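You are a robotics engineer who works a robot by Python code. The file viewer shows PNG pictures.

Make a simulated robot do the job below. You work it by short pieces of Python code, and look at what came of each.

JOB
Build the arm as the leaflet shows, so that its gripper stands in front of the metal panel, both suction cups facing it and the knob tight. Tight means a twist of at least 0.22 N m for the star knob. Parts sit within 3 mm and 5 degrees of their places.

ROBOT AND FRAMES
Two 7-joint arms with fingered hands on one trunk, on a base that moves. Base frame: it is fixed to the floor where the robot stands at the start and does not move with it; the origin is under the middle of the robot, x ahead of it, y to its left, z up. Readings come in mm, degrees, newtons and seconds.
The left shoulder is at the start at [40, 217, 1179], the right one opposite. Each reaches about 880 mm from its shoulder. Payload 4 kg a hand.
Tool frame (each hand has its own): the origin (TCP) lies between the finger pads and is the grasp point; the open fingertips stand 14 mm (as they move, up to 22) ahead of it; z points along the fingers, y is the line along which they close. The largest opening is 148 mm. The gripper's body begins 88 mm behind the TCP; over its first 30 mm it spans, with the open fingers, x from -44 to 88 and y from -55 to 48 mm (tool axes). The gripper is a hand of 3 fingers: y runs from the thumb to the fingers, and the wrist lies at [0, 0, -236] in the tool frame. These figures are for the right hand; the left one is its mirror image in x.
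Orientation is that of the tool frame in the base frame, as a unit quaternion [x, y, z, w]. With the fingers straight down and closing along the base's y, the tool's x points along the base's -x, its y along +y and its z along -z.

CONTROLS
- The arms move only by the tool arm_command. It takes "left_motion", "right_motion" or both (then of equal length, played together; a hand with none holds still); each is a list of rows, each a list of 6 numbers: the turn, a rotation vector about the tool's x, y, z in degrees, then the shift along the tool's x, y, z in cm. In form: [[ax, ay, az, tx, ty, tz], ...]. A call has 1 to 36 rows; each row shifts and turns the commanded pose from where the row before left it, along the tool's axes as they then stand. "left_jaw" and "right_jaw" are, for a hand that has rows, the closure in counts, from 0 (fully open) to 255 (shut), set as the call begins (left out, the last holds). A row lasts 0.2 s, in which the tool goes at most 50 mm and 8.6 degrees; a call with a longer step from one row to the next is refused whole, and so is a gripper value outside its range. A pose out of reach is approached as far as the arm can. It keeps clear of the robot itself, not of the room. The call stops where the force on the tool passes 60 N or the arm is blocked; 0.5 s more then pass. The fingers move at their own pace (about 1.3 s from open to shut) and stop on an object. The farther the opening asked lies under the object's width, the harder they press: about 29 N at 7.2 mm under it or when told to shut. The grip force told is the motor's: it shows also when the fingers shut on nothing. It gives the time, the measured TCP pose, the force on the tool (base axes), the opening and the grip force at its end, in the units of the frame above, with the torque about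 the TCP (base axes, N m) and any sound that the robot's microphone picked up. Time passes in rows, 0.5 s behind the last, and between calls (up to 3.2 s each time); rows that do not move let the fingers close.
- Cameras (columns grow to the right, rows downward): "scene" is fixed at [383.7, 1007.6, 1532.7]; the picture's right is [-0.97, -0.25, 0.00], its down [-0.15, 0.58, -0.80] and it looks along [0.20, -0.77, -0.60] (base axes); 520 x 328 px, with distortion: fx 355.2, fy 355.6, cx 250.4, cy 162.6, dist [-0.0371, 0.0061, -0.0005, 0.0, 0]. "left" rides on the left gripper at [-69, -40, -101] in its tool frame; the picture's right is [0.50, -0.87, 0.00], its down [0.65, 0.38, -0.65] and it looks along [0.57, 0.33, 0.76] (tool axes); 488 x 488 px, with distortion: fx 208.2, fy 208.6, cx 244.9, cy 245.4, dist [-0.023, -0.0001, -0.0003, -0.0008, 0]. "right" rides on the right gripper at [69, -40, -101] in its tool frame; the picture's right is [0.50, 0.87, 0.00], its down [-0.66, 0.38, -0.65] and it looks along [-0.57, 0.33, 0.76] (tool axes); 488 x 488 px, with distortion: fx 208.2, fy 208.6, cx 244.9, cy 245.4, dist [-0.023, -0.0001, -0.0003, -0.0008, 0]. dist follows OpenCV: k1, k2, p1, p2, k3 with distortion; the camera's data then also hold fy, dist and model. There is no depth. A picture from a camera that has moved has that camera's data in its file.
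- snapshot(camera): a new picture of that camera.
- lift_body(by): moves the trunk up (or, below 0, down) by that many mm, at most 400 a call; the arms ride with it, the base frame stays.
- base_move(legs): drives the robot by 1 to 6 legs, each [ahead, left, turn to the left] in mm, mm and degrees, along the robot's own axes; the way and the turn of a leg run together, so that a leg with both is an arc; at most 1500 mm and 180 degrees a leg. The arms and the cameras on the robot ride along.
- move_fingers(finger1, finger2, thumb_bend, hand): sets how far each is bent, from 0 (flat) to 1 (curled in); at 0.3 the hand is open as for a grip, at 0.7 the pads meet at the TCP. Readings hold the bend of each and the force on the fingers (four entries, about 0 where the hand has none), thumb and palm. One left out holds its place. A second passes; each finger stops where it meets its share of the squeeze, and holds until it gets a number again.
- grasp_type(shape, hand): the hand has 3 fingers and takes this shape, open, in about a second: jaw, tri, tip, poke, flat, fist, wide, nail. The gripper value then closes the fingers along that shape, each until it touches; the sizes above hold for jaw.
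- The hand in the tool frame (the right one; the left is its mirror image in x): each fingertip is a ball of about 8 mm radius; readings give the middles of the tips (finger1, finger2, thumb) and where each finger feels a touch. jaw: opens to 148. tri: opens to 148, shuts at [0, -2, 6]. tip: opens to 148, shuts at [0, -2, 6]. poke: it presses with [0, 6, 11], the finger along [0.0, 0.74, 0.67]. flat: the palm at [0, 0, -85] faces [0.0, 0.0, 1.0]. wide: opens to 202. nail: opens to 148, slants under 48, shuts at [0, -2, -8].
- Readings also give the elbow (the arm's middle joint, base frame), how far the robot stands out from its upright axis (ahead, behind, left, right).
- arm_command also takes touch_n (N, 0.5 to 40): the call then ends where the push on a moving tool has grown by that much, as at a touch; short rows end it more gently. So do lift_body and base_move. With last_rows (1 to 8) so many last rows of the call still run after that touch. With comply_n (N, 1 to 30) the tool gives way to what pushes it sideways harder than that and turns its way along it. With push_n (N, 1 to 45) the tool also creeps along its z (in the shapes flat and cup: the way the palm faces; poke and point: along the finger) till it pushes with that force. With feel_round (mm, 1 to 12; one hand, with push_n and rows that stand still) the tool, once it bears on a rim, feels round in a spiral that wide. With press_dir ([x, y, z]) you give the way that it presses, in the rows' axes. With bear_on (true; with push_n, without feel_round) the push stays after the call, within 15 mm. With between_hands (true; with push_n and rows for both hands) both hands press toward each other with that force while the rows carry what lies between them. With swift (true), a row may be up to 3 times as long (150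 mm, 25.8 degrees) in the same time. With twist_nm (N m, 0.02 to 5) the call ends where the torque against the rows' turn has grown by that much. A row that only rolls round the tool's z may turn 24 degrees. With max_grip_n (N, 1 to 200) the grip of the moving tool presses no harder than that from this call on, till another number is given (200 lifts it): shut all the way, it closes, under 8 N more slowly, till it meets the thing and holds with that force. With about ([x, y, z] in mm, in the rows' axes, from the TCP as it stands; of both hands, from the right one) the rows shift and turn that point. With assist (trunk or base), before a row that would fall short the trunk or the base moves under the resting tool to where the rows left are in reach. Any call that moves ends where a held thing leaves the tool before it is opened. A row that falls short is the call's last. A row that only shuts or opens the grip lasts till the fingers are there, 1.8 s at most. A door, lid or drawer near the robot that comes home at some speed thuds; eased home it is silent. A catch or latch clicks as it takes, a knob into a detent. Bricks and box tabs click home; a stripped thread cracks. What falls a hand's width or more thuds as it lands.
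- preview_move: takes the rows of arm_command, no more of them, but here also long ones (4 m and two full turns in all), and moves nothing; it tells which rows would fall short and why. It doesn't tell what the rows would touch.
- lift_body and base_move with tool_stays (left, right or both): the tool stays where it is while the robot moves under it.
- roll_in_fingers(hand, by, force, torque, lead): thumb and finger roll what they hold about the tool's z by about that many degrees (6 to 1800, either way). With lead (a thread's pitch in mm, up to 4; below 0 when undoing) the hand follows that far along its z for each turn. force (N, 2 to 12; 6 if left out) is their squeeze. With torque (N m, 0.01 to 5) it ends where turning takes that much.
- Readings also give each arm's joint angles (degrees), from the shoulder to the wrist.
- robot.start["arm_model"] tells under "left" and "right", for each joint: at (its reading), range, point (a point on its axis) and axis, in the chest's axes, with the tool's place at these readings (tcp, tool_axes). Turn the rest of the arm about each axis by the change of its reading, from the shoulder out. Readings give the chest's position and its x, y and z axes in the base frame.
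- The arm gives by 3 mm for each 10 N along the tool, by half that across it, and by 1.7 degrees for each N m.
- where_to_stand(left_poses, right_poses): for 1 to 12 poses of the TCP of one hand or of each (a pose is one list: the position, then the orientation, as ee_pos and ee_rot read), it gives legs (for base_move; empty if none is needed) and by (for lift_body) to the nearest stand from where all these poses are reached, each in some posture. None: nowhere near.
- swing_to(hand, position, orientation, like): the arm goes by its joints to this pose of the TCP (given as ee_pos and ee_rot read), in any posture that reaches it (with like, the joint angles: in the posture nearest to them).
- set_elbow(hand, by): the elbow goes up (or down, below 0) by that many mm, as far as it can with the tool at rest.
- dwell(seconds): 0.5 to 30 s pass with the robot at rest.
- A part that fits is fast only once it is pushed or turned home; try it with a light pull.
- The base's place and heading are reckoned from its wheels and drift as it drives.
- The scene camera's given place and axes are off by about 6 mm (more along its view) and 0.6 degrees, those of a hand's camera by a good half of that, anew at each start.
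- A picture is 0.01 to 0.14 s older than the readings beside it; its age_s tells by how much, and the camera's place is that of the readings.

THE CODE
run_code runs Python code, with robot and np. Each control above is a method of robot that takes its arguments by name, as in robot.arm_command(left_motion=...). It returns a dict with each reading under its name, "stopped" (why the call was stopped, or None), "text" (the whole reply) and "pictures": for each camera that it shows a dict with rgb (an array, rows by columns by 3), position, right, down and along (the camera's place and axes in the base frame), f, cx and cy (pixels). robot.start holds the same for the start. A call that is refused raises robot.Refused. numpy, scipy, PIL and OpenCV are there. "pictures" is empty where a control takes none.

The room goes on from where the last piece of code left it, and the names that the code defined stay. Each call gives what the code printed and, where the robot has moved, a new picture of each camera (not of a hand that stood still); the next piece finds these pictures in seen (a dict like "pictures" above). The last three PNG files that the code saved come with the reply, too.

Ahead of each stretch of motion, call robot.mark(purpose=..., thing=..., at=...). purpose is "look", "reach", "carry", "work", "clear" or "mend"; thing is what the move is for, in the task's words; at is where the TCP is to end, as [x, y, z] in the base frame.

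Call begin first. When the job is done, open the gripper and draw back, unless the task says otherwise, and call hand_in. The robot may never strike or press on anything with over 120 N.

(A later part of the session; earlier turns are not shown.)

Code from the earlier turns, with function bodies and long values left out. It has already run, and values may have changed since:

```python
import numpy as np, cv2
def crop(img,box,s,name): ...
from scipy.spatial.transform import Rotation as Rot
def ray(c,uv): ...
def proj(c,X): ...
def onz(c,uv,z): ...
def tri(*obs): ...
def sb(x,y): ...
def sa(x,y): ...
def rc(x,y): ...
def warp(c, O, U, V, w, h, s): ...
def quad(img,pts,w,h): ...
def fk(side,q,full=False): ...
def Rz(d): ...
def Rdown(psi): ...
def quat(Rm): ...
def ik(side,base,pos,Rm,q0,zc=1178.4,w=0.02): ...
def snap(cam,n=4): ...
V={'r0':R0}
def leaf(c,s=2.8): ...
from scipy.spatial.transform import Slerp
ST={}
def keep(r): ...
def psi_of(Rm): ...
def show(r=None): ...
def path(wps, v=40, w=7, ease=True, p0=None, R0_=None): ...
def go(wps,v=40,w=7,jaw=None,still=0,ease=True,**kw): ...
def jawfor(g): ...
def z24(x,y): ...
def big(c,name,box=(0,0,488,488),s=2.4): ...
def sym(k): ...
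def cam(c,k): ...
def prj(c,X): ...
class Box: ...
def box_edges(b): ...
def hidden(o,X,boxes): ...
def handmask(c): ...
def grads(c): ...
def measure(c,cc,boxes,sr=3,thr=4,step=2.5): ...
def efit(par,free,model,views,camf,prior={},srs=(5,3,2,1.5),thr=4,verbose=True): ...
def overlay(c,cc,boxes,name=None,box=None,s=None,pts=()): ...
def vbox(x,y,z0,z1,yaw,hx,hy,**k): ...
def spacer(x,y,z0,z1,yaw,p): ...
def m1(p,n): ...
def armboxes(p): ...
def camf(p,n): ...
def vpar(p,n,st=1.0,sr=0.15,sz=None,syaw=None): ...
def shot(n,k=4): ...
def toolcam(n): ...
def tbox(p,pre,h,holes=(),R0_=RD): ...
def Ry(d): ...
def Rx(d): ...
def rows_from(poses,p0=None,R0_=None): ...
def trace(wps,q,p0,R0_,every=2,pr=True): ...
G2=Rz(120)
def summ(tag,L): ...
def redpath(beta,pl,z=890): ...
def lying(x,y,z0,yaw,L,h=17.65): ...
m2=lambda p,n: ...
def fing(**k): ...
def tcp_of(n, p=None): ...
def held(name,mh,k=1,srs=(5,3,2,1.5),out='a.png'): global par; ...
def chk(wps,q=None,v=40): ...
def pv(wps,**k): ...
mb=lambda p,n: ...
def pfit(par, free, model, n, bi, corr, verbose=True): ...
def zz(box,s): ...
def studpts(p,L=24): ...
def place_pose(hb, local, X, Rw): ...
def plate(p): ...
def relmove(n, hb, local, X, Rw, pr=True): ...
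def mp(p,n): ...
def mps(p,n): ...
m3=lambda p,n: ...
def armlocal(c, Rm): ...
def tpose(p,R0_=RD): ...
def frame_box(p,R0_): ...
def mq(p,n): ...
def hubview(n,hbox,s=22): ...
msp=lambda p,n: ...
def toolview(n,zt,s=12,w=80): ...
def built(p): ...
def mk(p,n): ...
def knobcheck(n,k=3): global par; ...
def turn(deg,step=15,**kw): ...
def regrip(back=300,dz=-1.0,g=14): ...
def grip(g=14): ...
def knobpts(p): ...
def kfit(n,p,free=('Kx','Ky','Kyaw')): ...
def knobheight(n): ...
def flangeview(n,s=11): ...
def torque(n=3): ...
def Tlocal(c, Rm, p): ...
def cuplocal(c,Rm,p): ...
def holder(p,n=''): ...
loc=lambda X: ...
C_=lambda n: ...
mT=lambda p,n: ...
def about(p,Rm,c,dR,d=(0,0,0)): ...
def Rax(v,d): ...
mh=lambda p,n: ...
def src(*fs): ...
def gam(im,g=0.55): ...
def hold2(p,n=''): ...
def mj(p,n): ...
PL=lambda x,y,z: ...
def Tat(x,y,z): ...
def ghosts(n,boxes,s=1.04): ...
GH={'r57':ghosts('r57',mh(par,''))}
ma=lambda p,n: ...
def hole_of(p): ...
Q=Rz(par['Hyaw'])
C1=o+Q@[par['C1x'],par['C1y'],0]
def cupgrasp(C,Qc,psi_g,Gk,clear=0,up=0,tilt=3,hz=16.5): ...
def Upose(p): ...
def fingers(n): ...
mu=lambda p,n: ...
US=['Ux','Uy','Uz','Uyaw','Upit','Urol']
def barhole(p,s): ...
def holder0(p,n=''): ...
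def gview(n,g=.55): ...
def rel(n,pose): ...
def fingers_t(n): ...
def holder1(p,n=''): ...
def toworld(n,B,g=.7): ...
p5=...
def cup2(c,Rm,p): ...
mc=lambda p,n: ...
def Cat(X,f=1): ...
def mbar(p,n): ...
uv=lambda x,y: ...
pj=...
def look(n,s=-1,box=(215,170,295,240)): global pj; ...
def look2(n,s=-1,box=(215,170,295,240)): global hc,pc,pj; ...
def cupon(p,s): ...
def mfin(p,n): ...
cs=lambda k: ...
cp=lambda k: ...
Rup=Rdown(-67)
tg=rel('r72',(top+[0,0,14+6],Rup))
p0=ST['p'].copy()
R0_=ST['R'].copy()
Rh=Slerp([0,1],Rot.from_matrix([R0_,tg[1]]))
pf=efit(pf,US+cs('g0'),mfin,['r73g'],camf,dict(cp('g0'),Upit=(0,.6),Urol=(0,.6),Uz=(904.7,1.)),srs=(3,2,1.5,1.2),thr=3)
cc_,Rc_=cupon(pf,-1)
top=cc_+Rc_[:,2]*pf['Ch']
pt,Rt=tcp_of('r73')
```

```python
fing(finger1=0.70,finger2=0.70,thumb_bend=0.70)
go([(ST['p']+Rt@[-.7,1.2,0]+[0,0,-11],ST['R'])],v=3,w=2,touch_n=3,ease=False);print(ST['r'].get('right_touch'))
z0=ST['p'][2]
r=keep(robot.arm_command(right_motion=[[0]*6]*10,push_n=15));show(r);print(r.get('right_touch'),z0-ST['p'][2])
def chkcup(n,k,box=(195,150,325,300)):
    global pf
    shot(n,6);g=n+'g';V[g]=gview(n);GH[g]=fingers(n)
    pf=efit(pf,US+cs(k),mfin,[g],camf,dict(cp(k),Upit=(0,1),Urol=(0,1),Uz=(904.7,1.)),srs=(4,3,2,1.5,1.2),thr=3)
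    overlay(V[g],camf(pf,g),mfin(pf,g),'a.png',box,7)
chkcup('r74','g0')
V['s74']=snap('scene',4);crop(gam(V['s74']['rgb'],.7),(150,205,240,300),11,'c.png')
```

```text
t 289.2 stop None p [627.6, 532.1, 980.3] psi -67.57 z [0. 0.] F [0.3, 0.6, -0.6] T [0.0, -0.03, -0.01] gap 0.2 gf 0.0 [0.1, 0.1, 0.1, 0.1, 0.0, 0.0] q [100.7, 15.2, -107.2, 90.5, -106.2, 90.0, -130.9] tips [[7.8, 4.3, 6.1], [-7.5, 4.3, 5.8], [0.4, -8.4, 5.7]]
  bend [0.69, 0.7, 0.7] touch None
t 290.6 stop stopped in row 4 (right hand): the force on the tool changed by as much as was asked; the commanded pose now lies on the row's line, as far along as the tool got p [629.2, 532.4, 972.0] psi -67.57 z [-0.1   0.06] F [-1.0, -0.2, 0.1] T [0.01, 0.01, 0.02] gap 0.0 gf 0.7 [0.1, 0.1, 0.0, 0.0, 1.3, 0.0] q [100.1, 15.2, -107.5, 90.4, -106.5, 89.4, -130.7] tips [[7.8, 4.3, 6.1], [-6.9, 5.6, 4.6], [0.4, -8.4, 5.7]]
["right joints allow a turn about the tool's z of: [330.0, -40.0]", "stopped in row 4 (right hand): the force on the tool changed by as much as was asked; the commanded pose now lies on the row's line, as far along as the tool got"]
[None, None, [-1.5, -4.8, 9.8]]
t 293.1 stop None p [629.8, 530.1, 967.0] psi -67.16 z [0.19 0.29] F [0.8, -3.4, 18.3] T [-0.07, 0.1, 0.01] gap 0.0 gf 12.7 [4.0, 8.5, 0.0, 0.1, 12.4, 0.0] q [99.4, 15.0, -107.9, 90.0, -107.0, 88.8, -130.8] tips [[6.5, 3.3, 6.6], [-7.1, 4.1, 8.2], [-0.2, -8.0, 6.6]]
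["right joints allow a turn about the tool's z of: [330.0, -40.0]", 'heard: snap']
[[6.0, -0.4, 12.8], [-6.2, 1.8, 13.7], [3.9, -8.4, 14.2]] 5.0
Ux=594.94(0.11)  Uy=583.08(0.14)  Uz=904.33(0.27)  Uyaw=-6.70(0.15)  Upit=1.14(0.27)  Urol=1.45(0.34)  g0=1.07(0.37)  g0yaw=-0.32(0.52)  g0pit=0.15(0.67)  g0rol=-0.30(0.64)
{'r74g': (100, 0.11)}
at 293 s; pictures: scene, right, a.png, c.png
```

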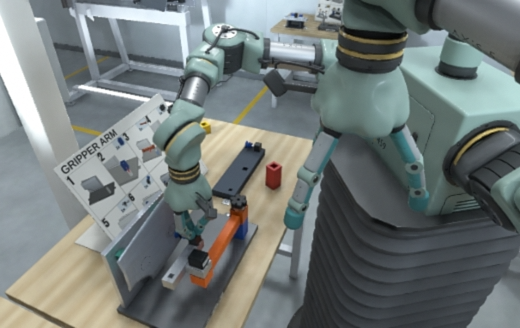

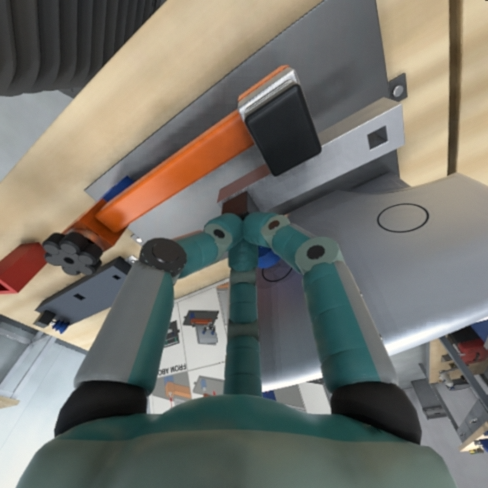

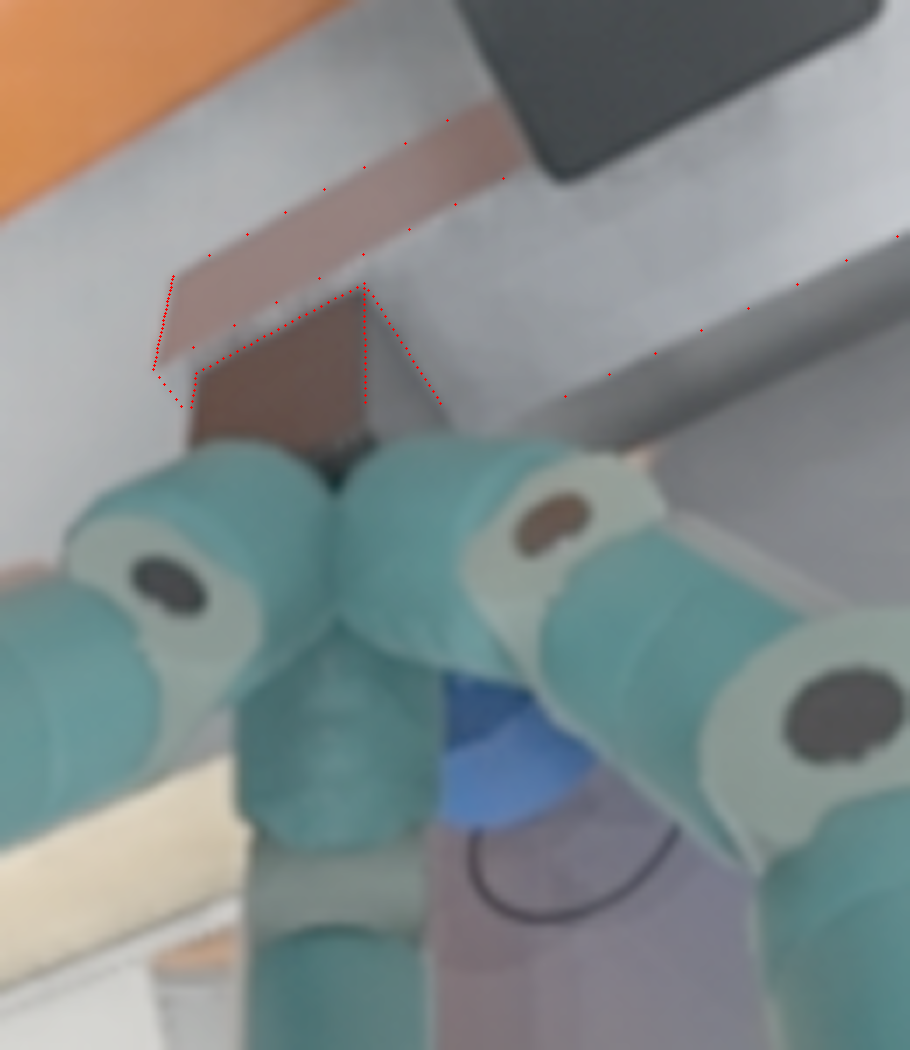

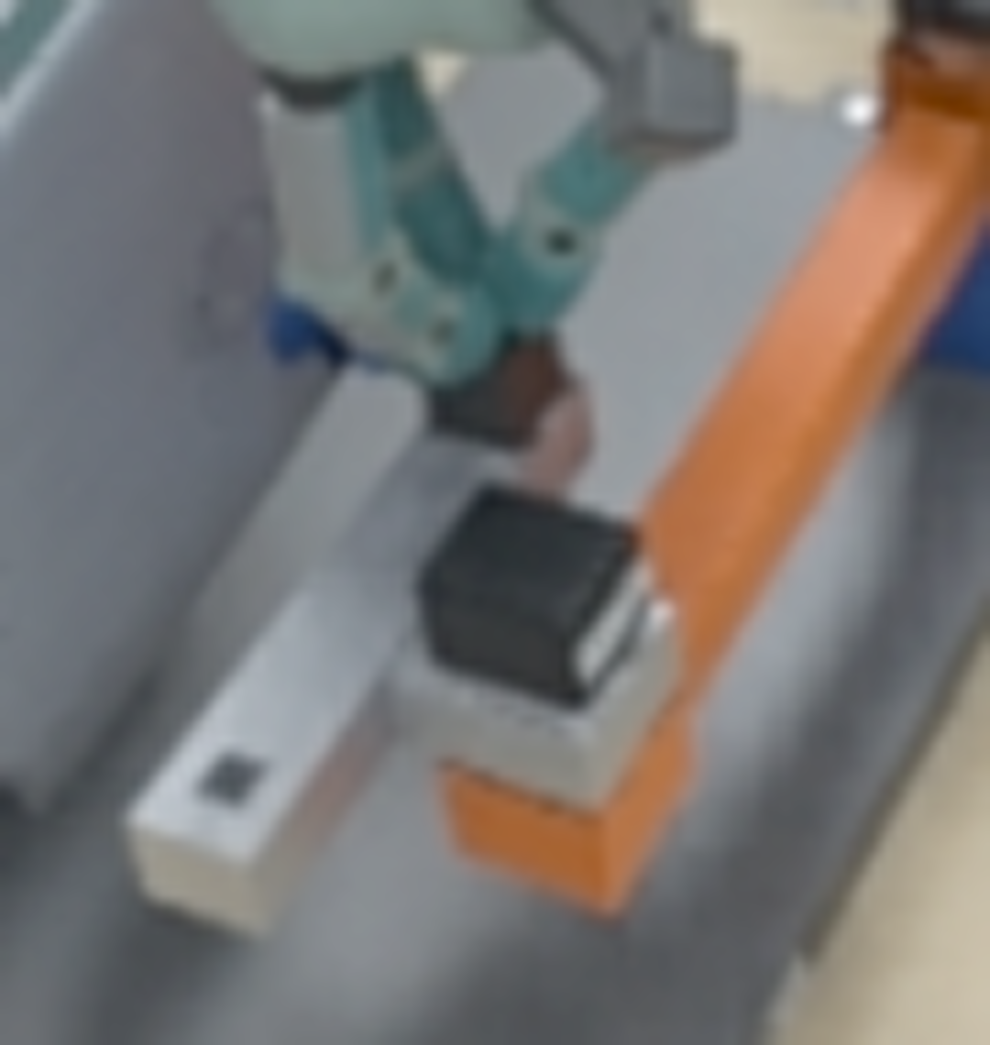

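```python
Ttop=np.array([595.5,584.2,950.5])
tg=rel('r74',(Ttop+[0,0,14+4],Rdown(-72)))
robot.mark(purpose='work',thing='press the T-piece home',at=[float(x) for x in tg[0]-[0,0,4]])
p0=ST['p'].copy();R0_=ST['R'].copy();Rh=Slerp([0,1],Rot.from_matrix([R0_,tg[1]]))
go([(p0+[-1,2,13],R0_),(np.r_[(p0[:2]+tg[0][:2])/2,p0[2]+16],Rh(.5).as_matrix()),(tg[0]+[0,0,9],tg[1]),(tg[0]+[0,0,5],tg[1])],v=16,w=3)
go([(ST['p']-[0,0,12],ST['R'])],v=3,w=2,touch_n=3,ease=False);print(ST['r'].get('right_touch'))
shot('r75',4);z0=ST['p'][2]
r=keep(robot.arm_command(right_motion=[[0]*6]*7,push_n=25));show(r);print(r.get('right_touch'),z0-ST['p'][2])
shot('r76',4);big(V['r76'],'a.png')
V['s76']=snap('scene',4);crop(gam(V['s76']['rgb'],.7),(150,205,240,300),11,'c.png')
```

```text
t 294.3 stop stopped in row 4 (right hand): the held thing left the tool; the commanded pose is now the measured one p [626.8, 537.3, 971.1] psi -67.67 z [-0.13 -0.19] F [0.6, -0.2, -1.0] T [0.05, -0.04, -0.01] gap 0.4 gf 0.0 [0.0, 0.0, 0.1, 0.0, 0.1, 0.0] q [99.9, 14.1, -107.7, 89.7, -106.3, 89.4, -130.1] tips [[8.0, 4.5, 6.0], [-7.8, 3.6, 6.6], [-1.0, -7.6, 6.8]]
["right joints allow a turn about the tool's z of: [330.0, -40.0]", 'stopped in row 4 (right hand): the held thing left the tool; the commanded pose is now the measured one']
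t 295.6 stop stopped in row 4 (right hand): the force on the tool changed by as much as was asked; the commanded pose now lies on the row's line, as far along as the tool got p [626.0, 536.8, 969.7] psi -67.83 z [-0.03 -0.25] F [0.7, -0.2, 2.9] T [-0.05, -0.01, 0.0] gap 0.7 gf 2.3 [0.0, 4.5, 0.0, 0.1, 0.0, 0.1] q [99.7, 13.9, -107.9, 89.5, -106.5, 89.1, -130.0] tips [[8.0, 4.5, 6.0], [-7.0, 3.6, 6.7], [0.1, -8.8, 6.1]]
["right joints allow a turn about the tool's z of: [330.0, -40.0]", "stopped in row 4 (right hand): the force on the tool changed by as much as was asked; the commanded pose now lies on the row's line, as far along as the tool got"]
[None, [-5.5, 3.3, 14.2], None]
t 297.2 stop None p [627.0, 537.6, 966.6] psi -68.08 z [ 0.44 -0.16] F [2.6, -6.4, 27.4] T [-0.16, -0.11, -0.08] gap 1.6 gf 16.8 [0.0, 26.3, 0.0, 0.1, 8.3, 0.1] q [99.2, 13.7, -108.1, 88.9, -106.9, 88.7, -129.8] tips [[7.7, 4.1, 6.0], [-6.3, 1.2, 4.7], [-0.1, -9.5, 6.8]]
["right joints allow a turn about the tool's z of: [330.0, -40.0]"]
[None, [-3.7, 1.5, 13.7], [-3.6, -10.7, 13.7]] 3.1000000000000227
at 297 s; pictures: scene, right, a.png, c.png
```

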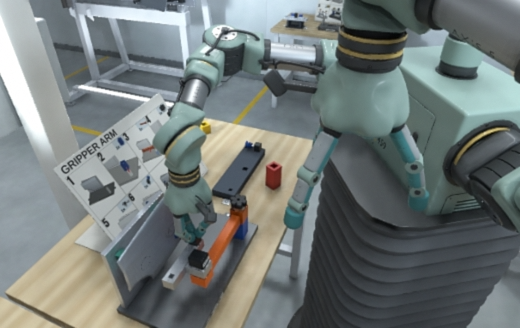

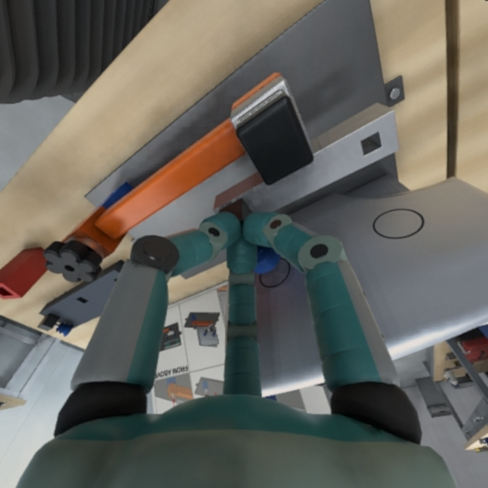

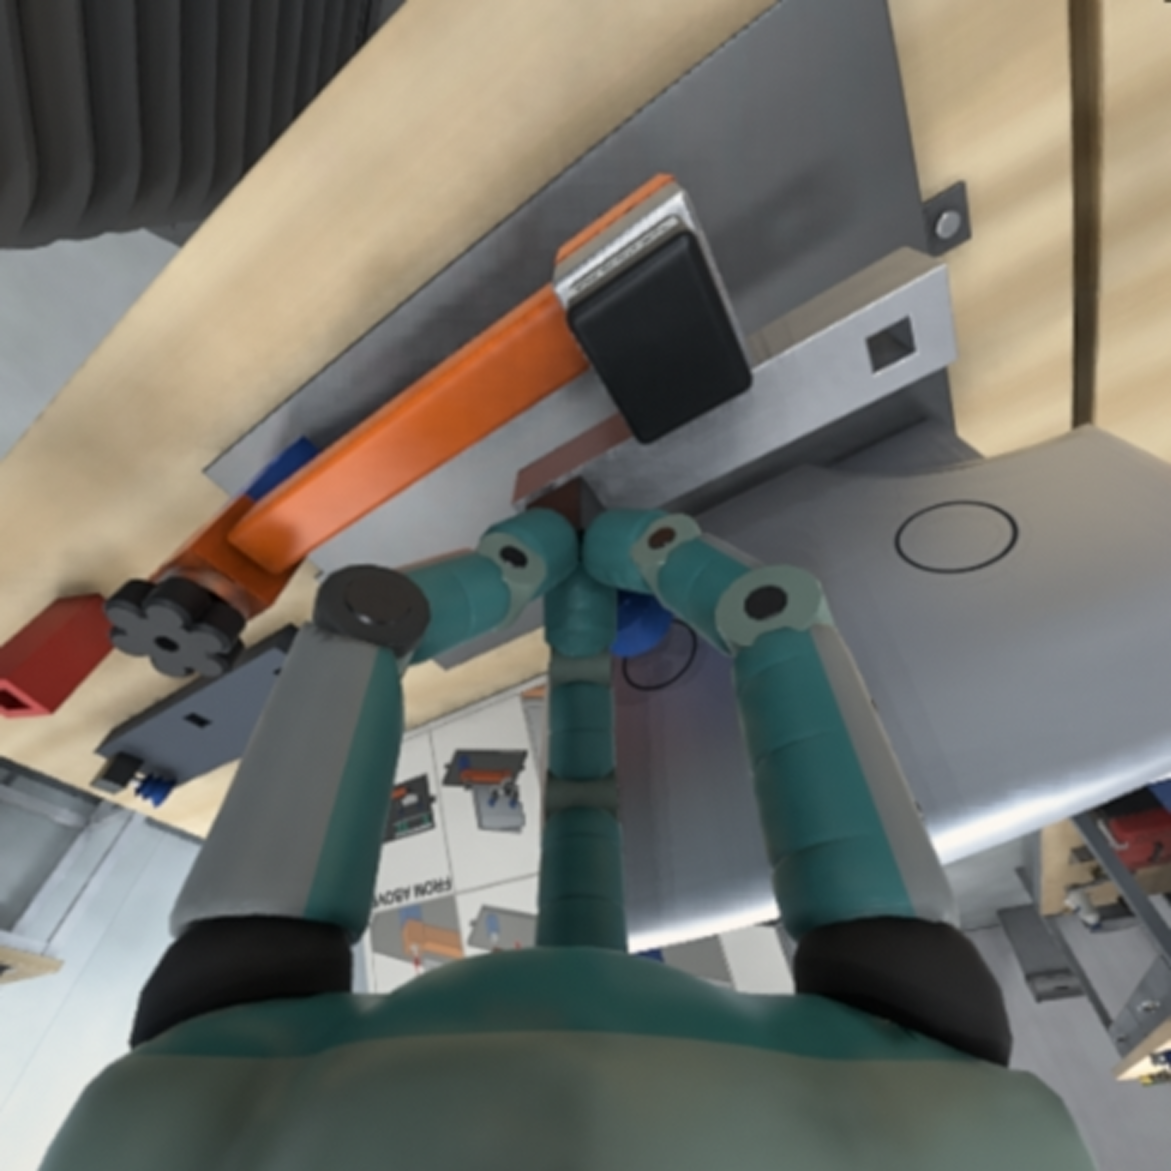

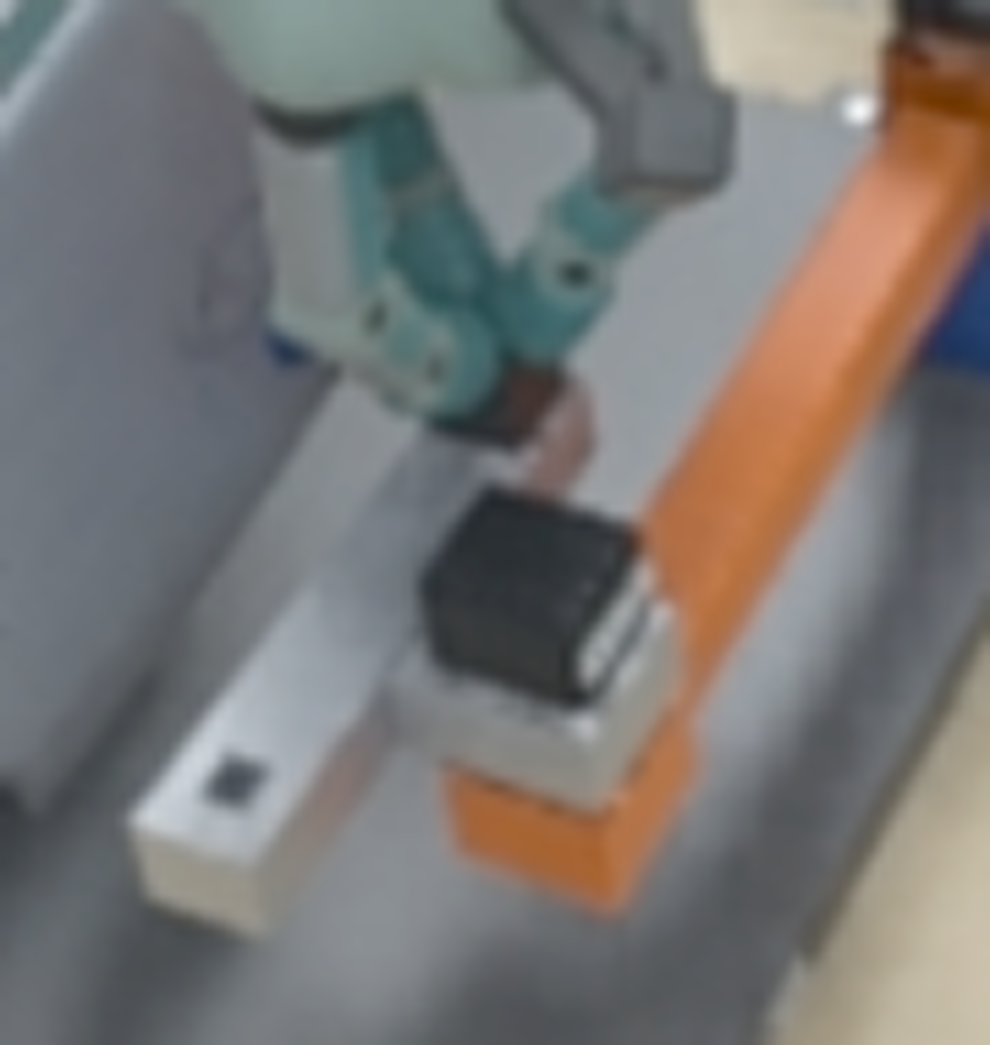

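```python
R0_=ST['R'].copy()
r=go([(ST['p']+[-.5,1,22],R0_)],v=7,w=3,ease=False)
if r['stopped'] and 'left the tool' not in r['stopped']: raise SystemExit
p0=ST['p'].copy();Rh=Slerp([0,1],Rot.from_matrix([ST['R'],tg[1]]))
W=[(np.r_[(p0[:2]+tg[0][:2])/2,981],Rh(.5).as_matrix()),(tg[0]+[0,0,5],tg[1])]
if p0[2]<977: W=[(np.r_[p0[:2],978],ST['R'])]+W
r=go(W,v=16,w=3)
shot('r77',6);V['r77g']=gview('r77');GH['r77g']=fingers('r77')
pf=efit(pf,US+cs('g0'),mfin,['r77g'],camf,dict(cp('g0'),Upit=(0,1),Urol=(0,1),Uz=(904.7,1.)),srs=(4,3,2,1.5,1.2),thr=3)
overlay(V['r77g'],camf(pf,'r77g'),mfin(pf,'r77g'),'a.png',(150,120,400,340),4.5)
c_,Ru=Upose(pf);Ttop=c_+Ru@[-1.5,0,45.8];pt,Rt=tcp_of('r77');print(Ttop,Rt.T@(Ttop-pt))
```

```text
t 298.6 stop stopped in row 4 (right hand): the held thing left the tool; the commanded pose is now the measured one p [625.9, 538.2, 970.7] psi -67.83 z [-0.06 -0.1 ] F [-0.4, -0.4, 0.4] T [0.01, 0.01, -0.02] gap 0.0 gf 0.1 [0.0, 0.0, 0.0, 0.1, 0.0, 0.0] q [100.0, 13.8, -107.9, 89.3, -106.1, 89.2, -130.2] tips [[8.2, 4.3, 6.0], [-7.9, 5.4, 6.6], [0.6, -8.0, 5.7]]
["right joints allow a turn about the tool's z of: [330.0, -40.0]", 'stopped in row 4 (right hand): the held thing left the tool; the commanded pose is now the measured one']
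t 300.3 stop None p [595.2, 583.7, 972.9] psi -71.86 z [0.16 0.03] F [-0.3, 0.5, -0.4] T [-0.01, -0.01, 0.0] gap 0.2 gf 0.1 [0.0, 0.1, 0.0, 0.0, 0.1, 0.1] q [99.3, 6.4, -106.6, 85.0, -106.0, 89.9, -123.1] tips [[8.2, 4.3, 6.0], [-7.9, 4.0, 5.7], [0.6, -8.0, 5.7]]
["right joints allow a turn about the tool's z of: [320.0, -50.0]"]
Ux=595.17(0.29)  Uy=585.00(0.26)  Uz=904.91(0.64)  Uyaw=-6.15(0.52)  Upit=0.36(0.46)  Urol=1.38(0.86)  g0=0.27(0.83)  g0yaw=0.41(0.80)  g0pit=0.00(0.56)  g0rol=-0.25(0.71)
{'r77g': (43, 0.09)}
[596.33 583.77 950.69] [-1.48  1.18 22.47]
at 300 s; pictures: scene, right, a.png
```

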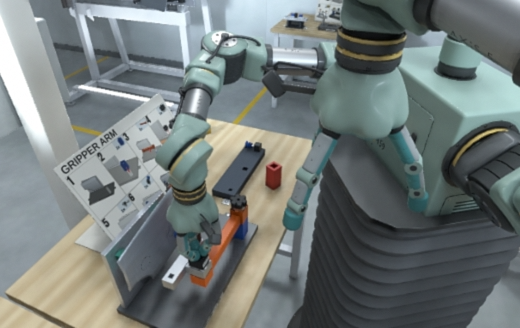

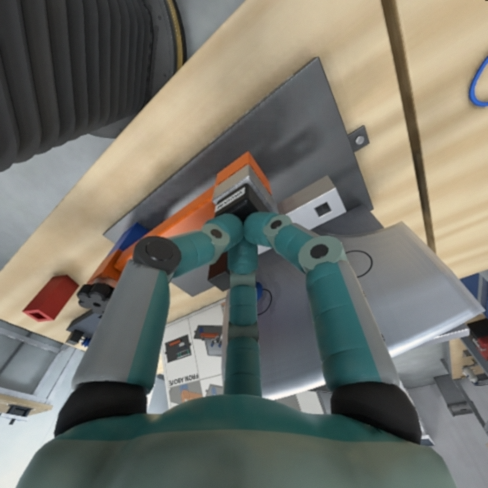

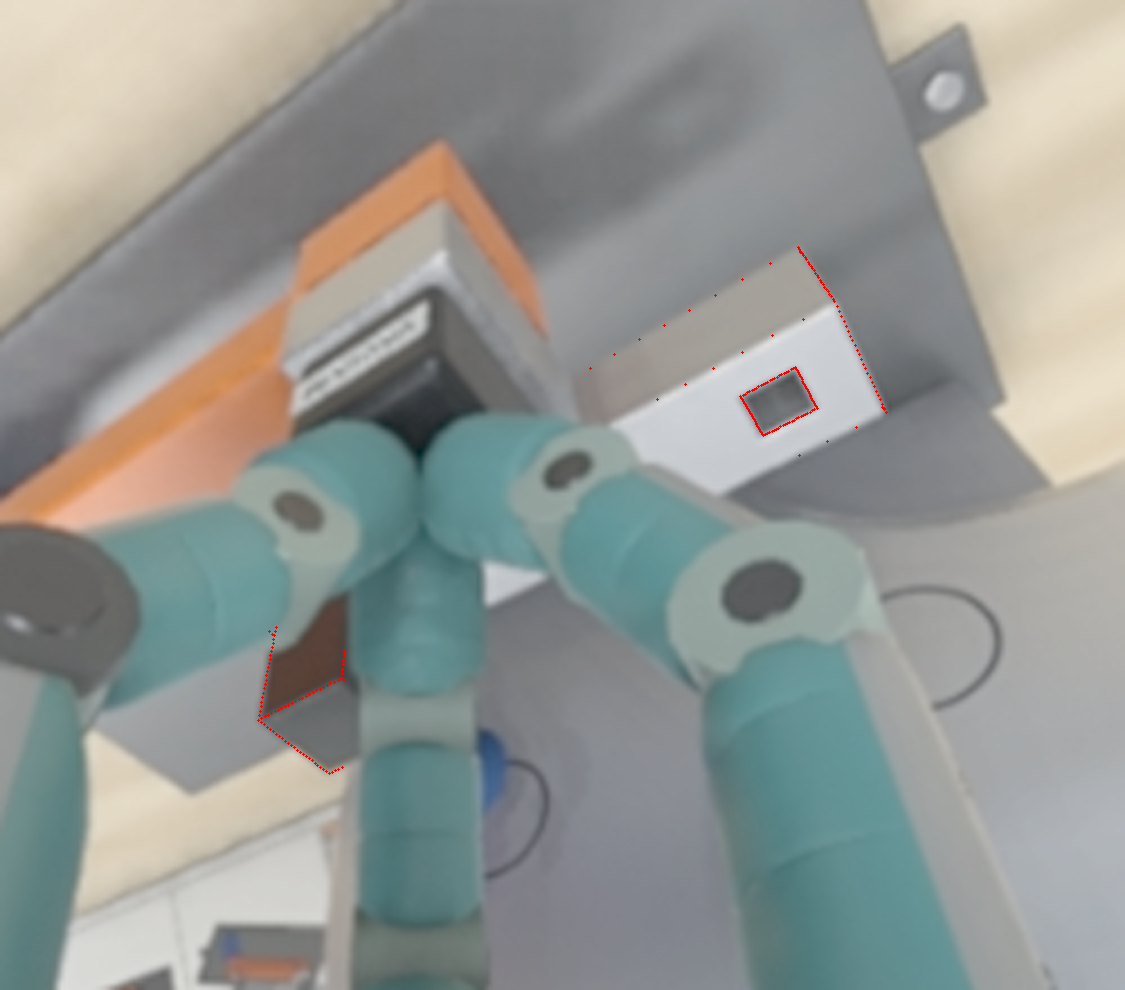

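```python
r=go([(ST['p']+[0,0,-12],ST['R'])],v=3,w=2,touch_n=3,ease=False);print(r.get('right_touch'))
if r['stopped'] and 'force' in r['stopped']:
    z0=ST['p'][2]
    r=keep(robot.arm_command(right_motion=[[0]*6]*6,push_n=22));show(r);print(r.get('right_touch'),z0-ST['p'][2])
shot('r78',4);crop(gam(V['r78']['rgb'],.7),(190,130,360,260),6,'a.png')
g1=cupgrasp(C1,Q,-6.5,G2);print(g1[0],psi_of(g1[1]))
```

```text
t 301.7 stop stopped in row 4 (right hand): the force on the tool changed by as much as was asked; the commanded pose now lies on the row's line, as far along as the tool got p [595.3, 584.0, 965.9] psi -71.86 z [0. 0.] F [-0.1, 0.2, 1.8] T [0.01, 0.03, 0.01] gap 0.0 gf 1.4 [2.1, 0.1, 0.0, 0.0, 0.0, 0.0] q [98.8, 6.3, -106.8, 84.8, -106.2, 89.5, -122.9] tips [[7.3, 4.1, 6.3], [-7.1, 4.2, 6.5], [0.6, -8.0, 5.7]]
["right joints allow a turn about the tool's z of: [320.0, -50.0]", "stopped in row 4 (right hand): the force on the tool changed by as much as was asked; the commanded pose now lies on the row's line, as far along as the tool got"]
[[4.9, 1.0, 9.8], None, None]
t 303.5 stop None p [594.9, 584.6, 965.9] psi -71.93 z [0.11 0.35] F [0.3, -1.0, 24.4] T [-0.1, 0.05, -0.03] gap 0.0 gf 16.3 [5.1, 15.3, 0.1, 0.1, 13.0, 0.0] q [98.5, 6.2, -106.8, 84.3, -106.2, 89.1, -123.1] tips [[7.3, 4.1, 6.3], [-7.2, 5.0, 5.7], [0.6, -8.0, 5.7]]
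["right joints allow a turn about the tool's z of: [320.0, -50.0]"]
[[3.4, 2.9, 10.8], [-6.0, 0.5, 14.1], [-1.3, -7.7, 13.2]] 0.0
[622.6   15.52 849.59] -126.5
at 304 s; pictures: scene, right, a.png
```

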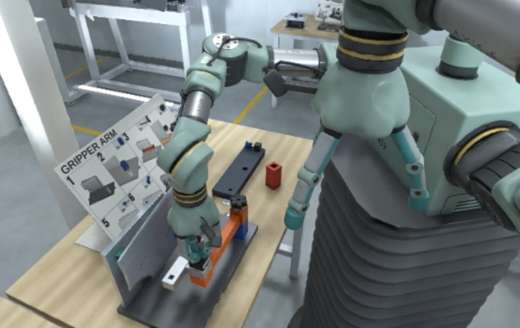

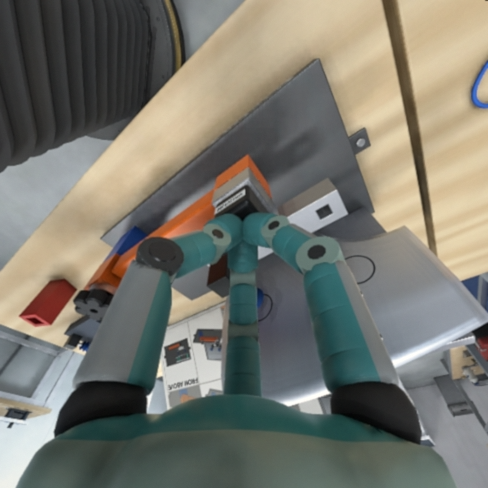

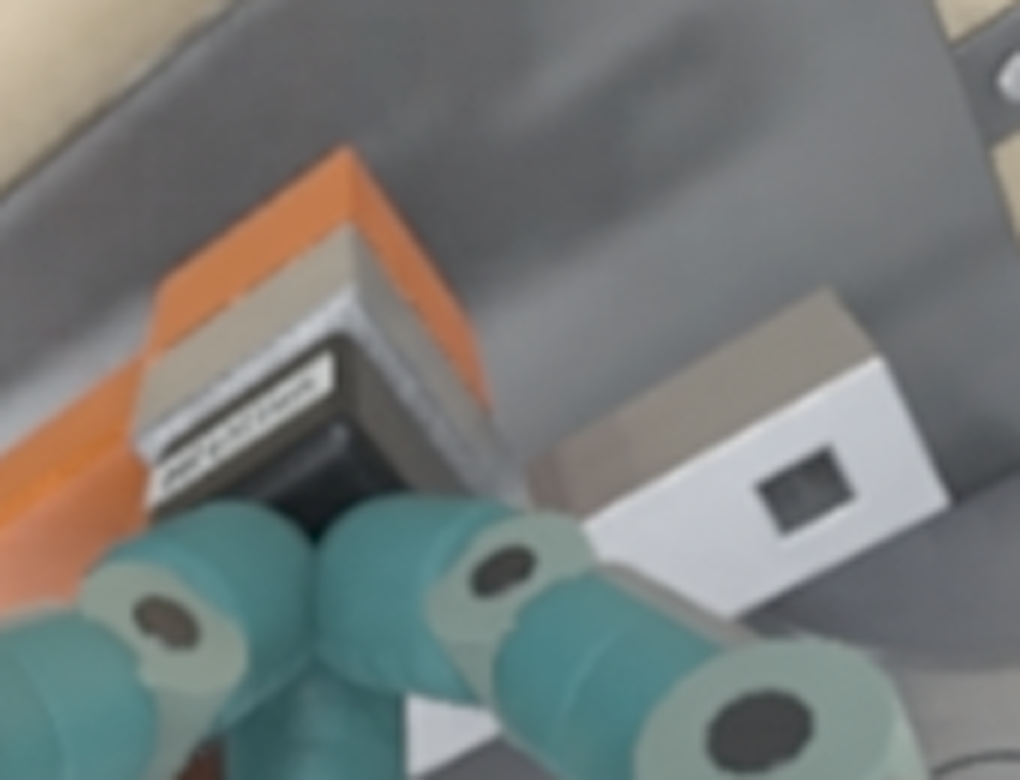

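```python
hv=cupgrasp(C1+[0,.8,1],Q,-6.5,G2,clear=4.5,up=42)
robot.mark(purpose='clear',thing='T-piece',at=[595.,584.,985.])
r=go([(ST['p']+[0,0,26],ST['R'])],v=9,w=3,ease=False)
if r['stopped'] and 'left the tool' not in r['stopped']: raise SystemExit
robot.mark(purpose='reach',thing='second suction cup',at=[float(x) for x in g1[0]])
Rm_=Slerp([0,1],Rot.from_matrix([ST['R'],hv[1]]));p0=ST['p'].copy()
W=[(np.r_[p0[:2]+[0,-8],992],ST['R']),(PL(22,70,1003),Rm_(.2).as_matrix()),(PL(55,-90,985),Rm_(.55).as_matrix()),(np.array([632,110,945]),Rm_(.9).as_matrix()),(hv[0]+[1,12,20],hv[1]),hv]
chk(W);r=go(W,v=42,w=7)
if not r['stopped']:
    fing(finger1=0.70,finger2=0.48,thumb_bend=0.70)
shot('r79',4);big(V['r79'],'a.png')
```

```text
t 304.6 stop stopped in row 3 (right hand): the held thing left the tool; the commanded pose is now the measured one p [596.1, 585.4, 971.3] psi -71.93 z [0.13 0.19] F [-0.2, 0.4, 0.0] T [-0.03, -0.02, -0.01] gap 0.0 gf 0.0 [0.0, 0.0, 0.1, 0.1, 0.1, 0.1] q [99.3, 6.4, -106.8, 85.0, -105.8, 89.4, -122.8] tips [[6.6, 4.8, 6.1], [-7.8, 5.7, 5.5], [0.6, -8.0, 5.7]]
["right joints allow a turn about the tool's z of: [320.0, -50.0]", 'stopped in row 3 (right hand): the held thing left the tool; the commanded pose is now the measured one']
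 end [ 106.   94. -126.  121. -130.   91. -116.    0.  446. -165. 1211.] min|j6| 90.0 maxj4 128.0 j5 -130.0 maxj2 94.0 err 0.0 step 8.0
t 309.5 stop None p [622.1, 21.3, 889.8] psi -126.61 z [-0.71 -2.67] F [-0.4, -0.1, -0.1] T [0.0, 0.03, -0.01] gap 0.0 gf 0.0 [0.1, 0.0, 0.0, 0.0, 0.0, 0.1] q [105.7, 94.9, -124.4, 121.5, -130.0, 92.2, -116.6] tips [[6.6, 4.8, 6.1], [-7.8, 5.7, 5.5], [0.6, -8.0, 5.7]]
["right joints allow a turn about the tool's z of: [290.0, -50.0]"]
t 310.9 stop None p [622.1, 21.2, 889.9] psi -126.61 z [-0.71 -2.67] F [-0.3, -0.9, 0.1] T [0.0, 0.02, -0.01] gap 0.0 gf 0.1 [0.0, 0.0, 0.0, 0.0, 0.0, 0.1] q [105.7, 94.9, -124.4, 121.5, -130.0, 92.3, -116.6] tips [[6.6, 4.8, 6.1], [-37.9, 22.0, 7.3], [0.6, -8.0, 5.7]]
  bend [0.69, 0.51, 0.7] touch None
at 311 s; pictures: scene, right, a.png
```

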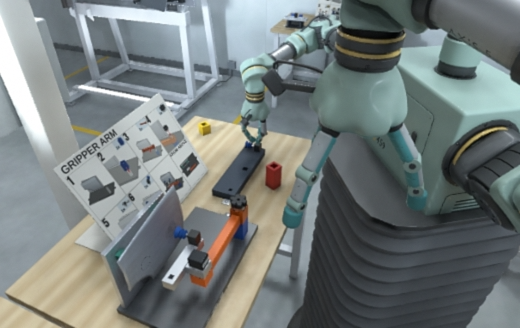

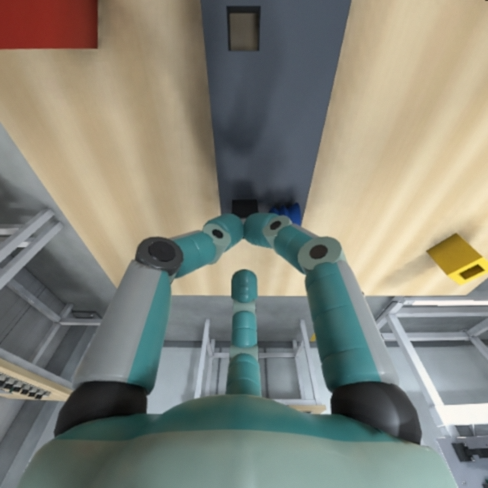

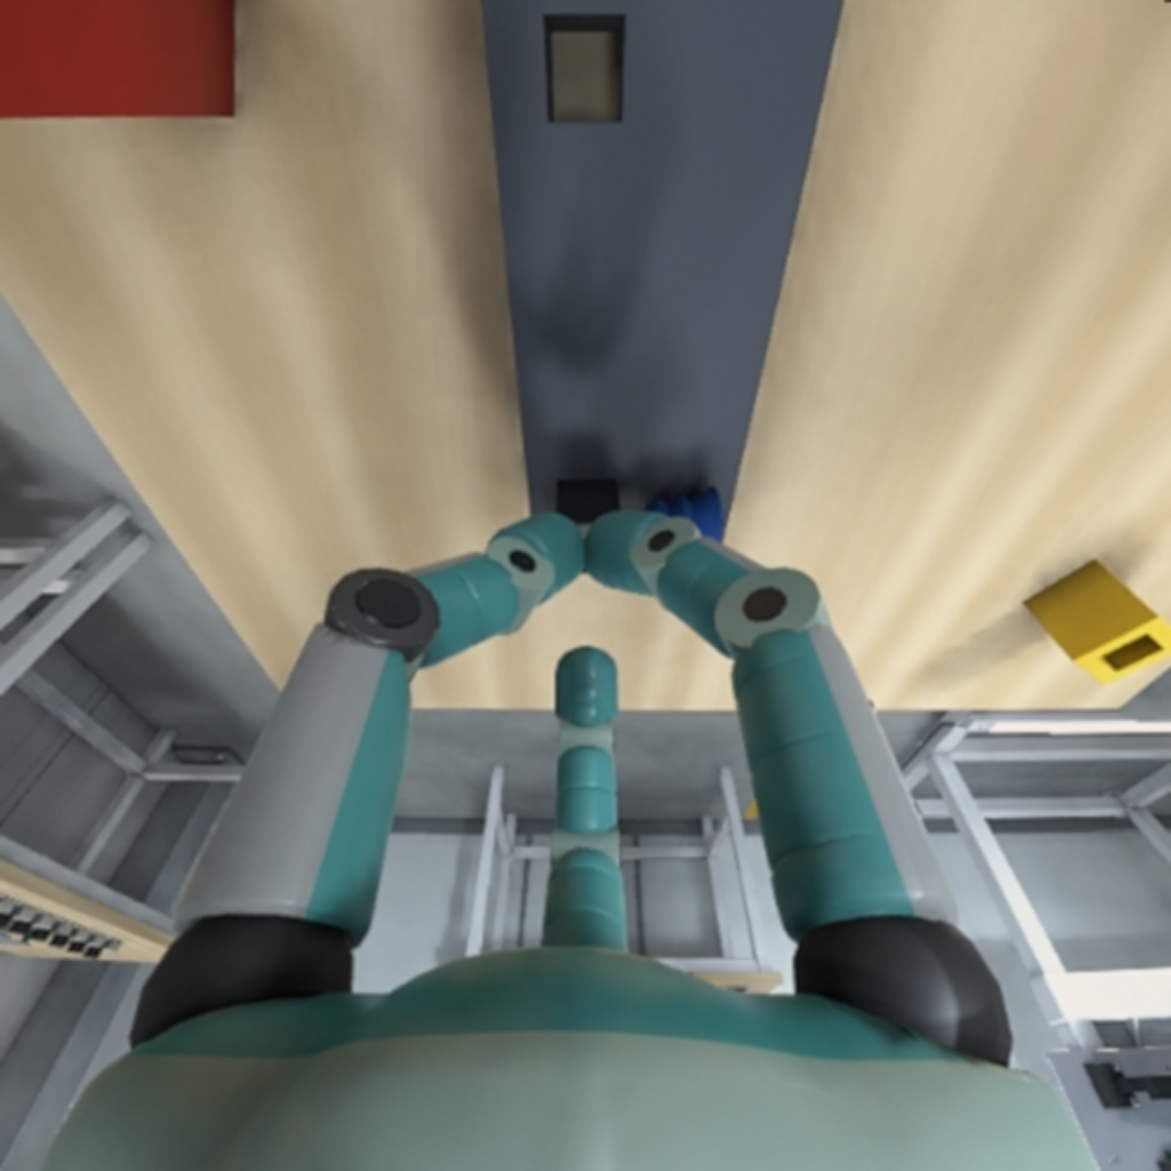

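```python
V['r79g']=gview('r79');GH['r79g']=fingers('r79')
for b in GH['r79g']: b.h=np.array(b.h)-1.5
p6=dict(p5)
p6=efit(p6,['Tx','Ty','Hz','Hyaw','C1y'],holder1,['r79g'],camf,{'Hz':(828,1.5),'C1y':(p5['C1y'],1.5)},srs=(4,3,2,1.5),thr=3)
overlay(V['r79g'],camf(p6,'r79g'),holder1(p6,'r79g'),'a.png',(195,170,325,260),8)
overlay(V['r79g'],camf(p6,'r79g'),holder1(p6,'r79g'),'b.png',(170,0,370,260),4)
Qh=Rz(p6['Hyaw']);C1m=np.array([p6['Tx'],p6['Ty'],p6['Hz']])+Qh@[p6['C1x'],p6['C1y'],0];print(C1m,tcp_of('r79')[0],ST['p'])
```

```text
Tx=633.37(0.04)  Ty=115.63(0.06)  Hz=831.43(0.53)  Hyaw=-6.62(0.12)  C1y=-112.49(0.39)
{'r79g': (67, 0.12)}
[618.29   4.13 831.43] [619.37  20.67 890.96] [622.1  21.2 889.9]
at 311 s; pictures: a.png, b.png
```

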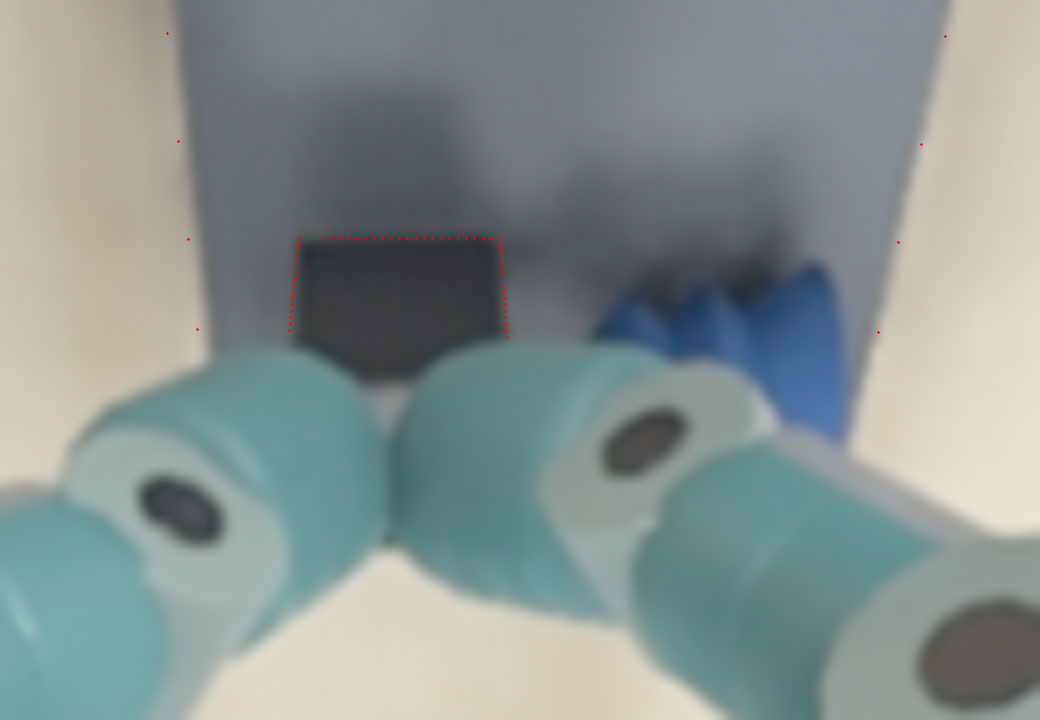

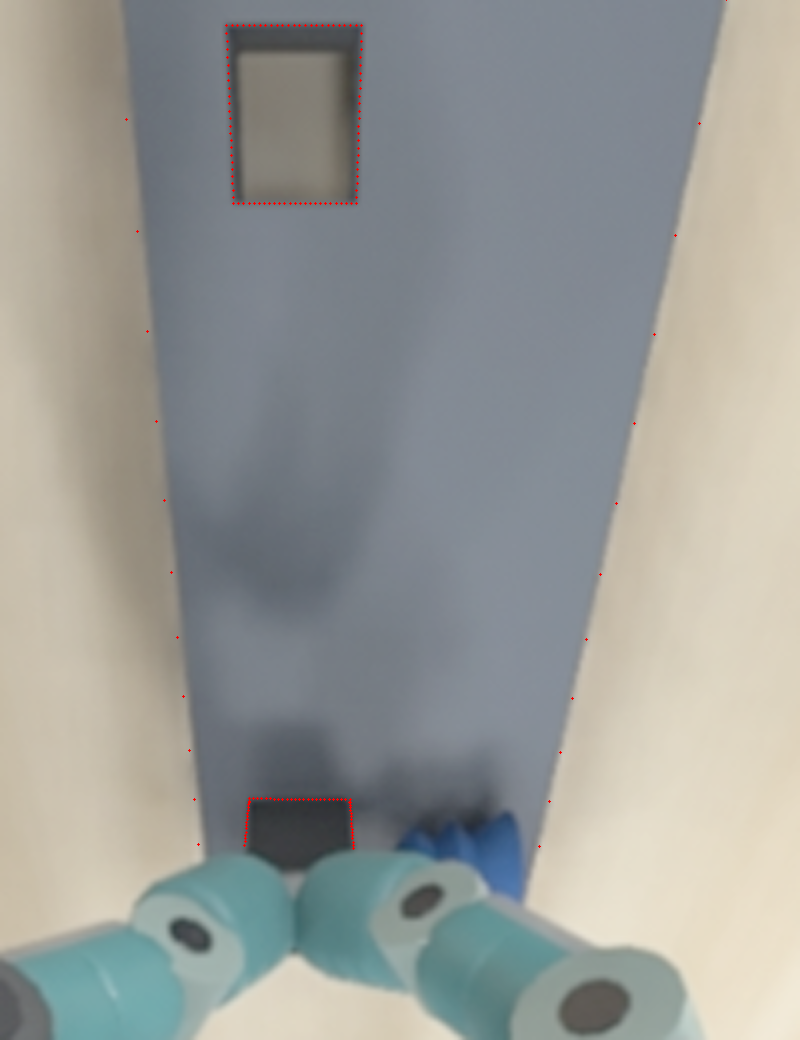

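```python
p6=dict(p5);p6['Tx']=633.4;p6['Hz']=828.3
p6=efit(p6,['Tx','Ty','Hyaw','C1y','Hhx','Hcx','C1x'],holder1,['r79g'],camf,{},srs=(4,3,2,1.5),thr=3)
Qh=Rz(p6['Hyaw']);C1m=np.array([p6['Tx'],p6['Ty'],p6['Hz']])+Qh@[p6['C1x'],p6['C1y'],0];print(C1m)
overlay(V['r79g'],camf(p6,'r79g'),holder1(p6,'r79g'),'b.png',(170,0,370,260),4)
tg=rel('r79',cupgrasp(C1m,Qh,p6['Hyaw'],G2,clear=4.5));print(tg[0],tg[0]-ST['p'])
```

```text
Tx=633.36(0.06)  Ty=115.93(0.07)  Hyaw=-6.30(0.54)  C1y=-114.61(0.17)  Hhx=37.73(133.33)  Hcx=13.15(133.33)  C1x=-2.76(1.01)
{'r79g': (65, 0.34)}
[618.05   2.31 828.3 ]
[622.55  18.9  849.69] [  0.45  -2.3  -40.21]
at 311 s; pictures: b.png
```

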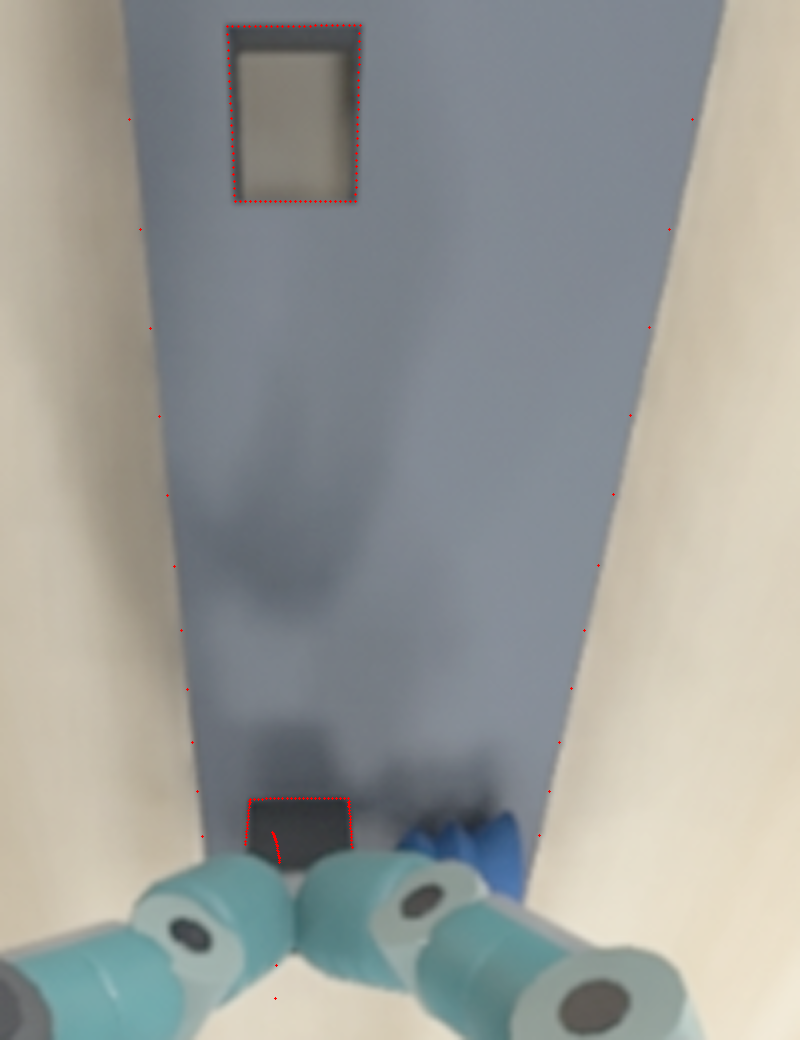

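```python
tg=rel('r79',cupgrasp(C1m,Qh,-6.5,G2,clear=6.5))
r=go([(tg[0]+[0,0,24],tg[1]),tg],v=9,w=3,touch_n=3,still=1)
shot('r80',6);V['r80g']=gview('r80');GH['r80g']=fingers('r80')
for b in GH['r80g']: b.h=np.array(b.h)-1.5
def mcw(p,n): return cuplocal(np.array([p['wx'],p['wy'],p['wz']]),Rz(p['wyaw']),p)+GH.get(n,[])
p7=dict(p6,wx=C1m[0],wy=C1m[1],wz=C1m[2],wyaw=-6.5)
for i in range(3): p7['r80g_%d'%i]=0
p7=efit(p7,['wx','wy','wz','wyaw','r80g_0','r80g_1','r80g_2'],mcw,['r79g','r80g'],camf,{'wz':(828.3,1.5),'wyaw':(-6.5,.5),'r80g_0':(0,1),'r80g_1':(0,1),'r80g_2':(0,1)},srs=(4,3,2,1.5),thr=3)
overlay(V['r80g'],camf(p7,'r80g'),mcw(p7,'r80g'),'a.png',(195,180,325,290),8)
C1n=np.array([p7['wx'],p7['wy'],p7['wz']])-[p7['r80g_%d'%i] for i in range(3)]
pt,Rt=tcp_of('r80');Gm=Rt@G2.T;print(C1n,pt,'block middle in grip frame',Gm.T@(C1n+[0,0,16.5]-pt),'tips',np.array(V['r80']['tips'])@G2.T)
```

```text
t 313.1 stop None p [623.0, 18.5, 850.8] psi -126.51 z [ 0.01 -3.07] F [0.3, 0.3, -0.2] T [-0.03, 0.01, 0.01] gap 0.0 gf 0.1 [0.0, 0.0, 0.1, 0.0, 0.0, 0.1] q [101.0, 91.9, -128.8, 118.9, -129.7, 81.1, -110.1] tips [[6.6, 4.8, 6.1], [-42.4, 23.6, 5.8], [0.6, -8.0, 5.7]]
["right joints allow a turn about the tool's z of: [280.0, -60.0]"]
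wx=618.10(0.17)  wy=2.33(0.42)  wz=828.30(0.67)  wyaw=-6.04(0.54)  r80g_0=-0.18(0.20)  r80g_1=-0.97(0.53)  r80g_2=0.15(0.58)
{'r79g': (15, 0.06), 'r80g': (25, 0.22)}
[618.28   3.3  828.15] [621.24  20.76 852.99] block middle in grip frame [  1.01 -17.21   9.27] tips [[ -7.46   3.32   6.1 ]
 [  0.76 -48.52   5.8 ]
 [  6.63   4.52   5.7 ]]
at 313 s; pictures: scene, right, a.png
```

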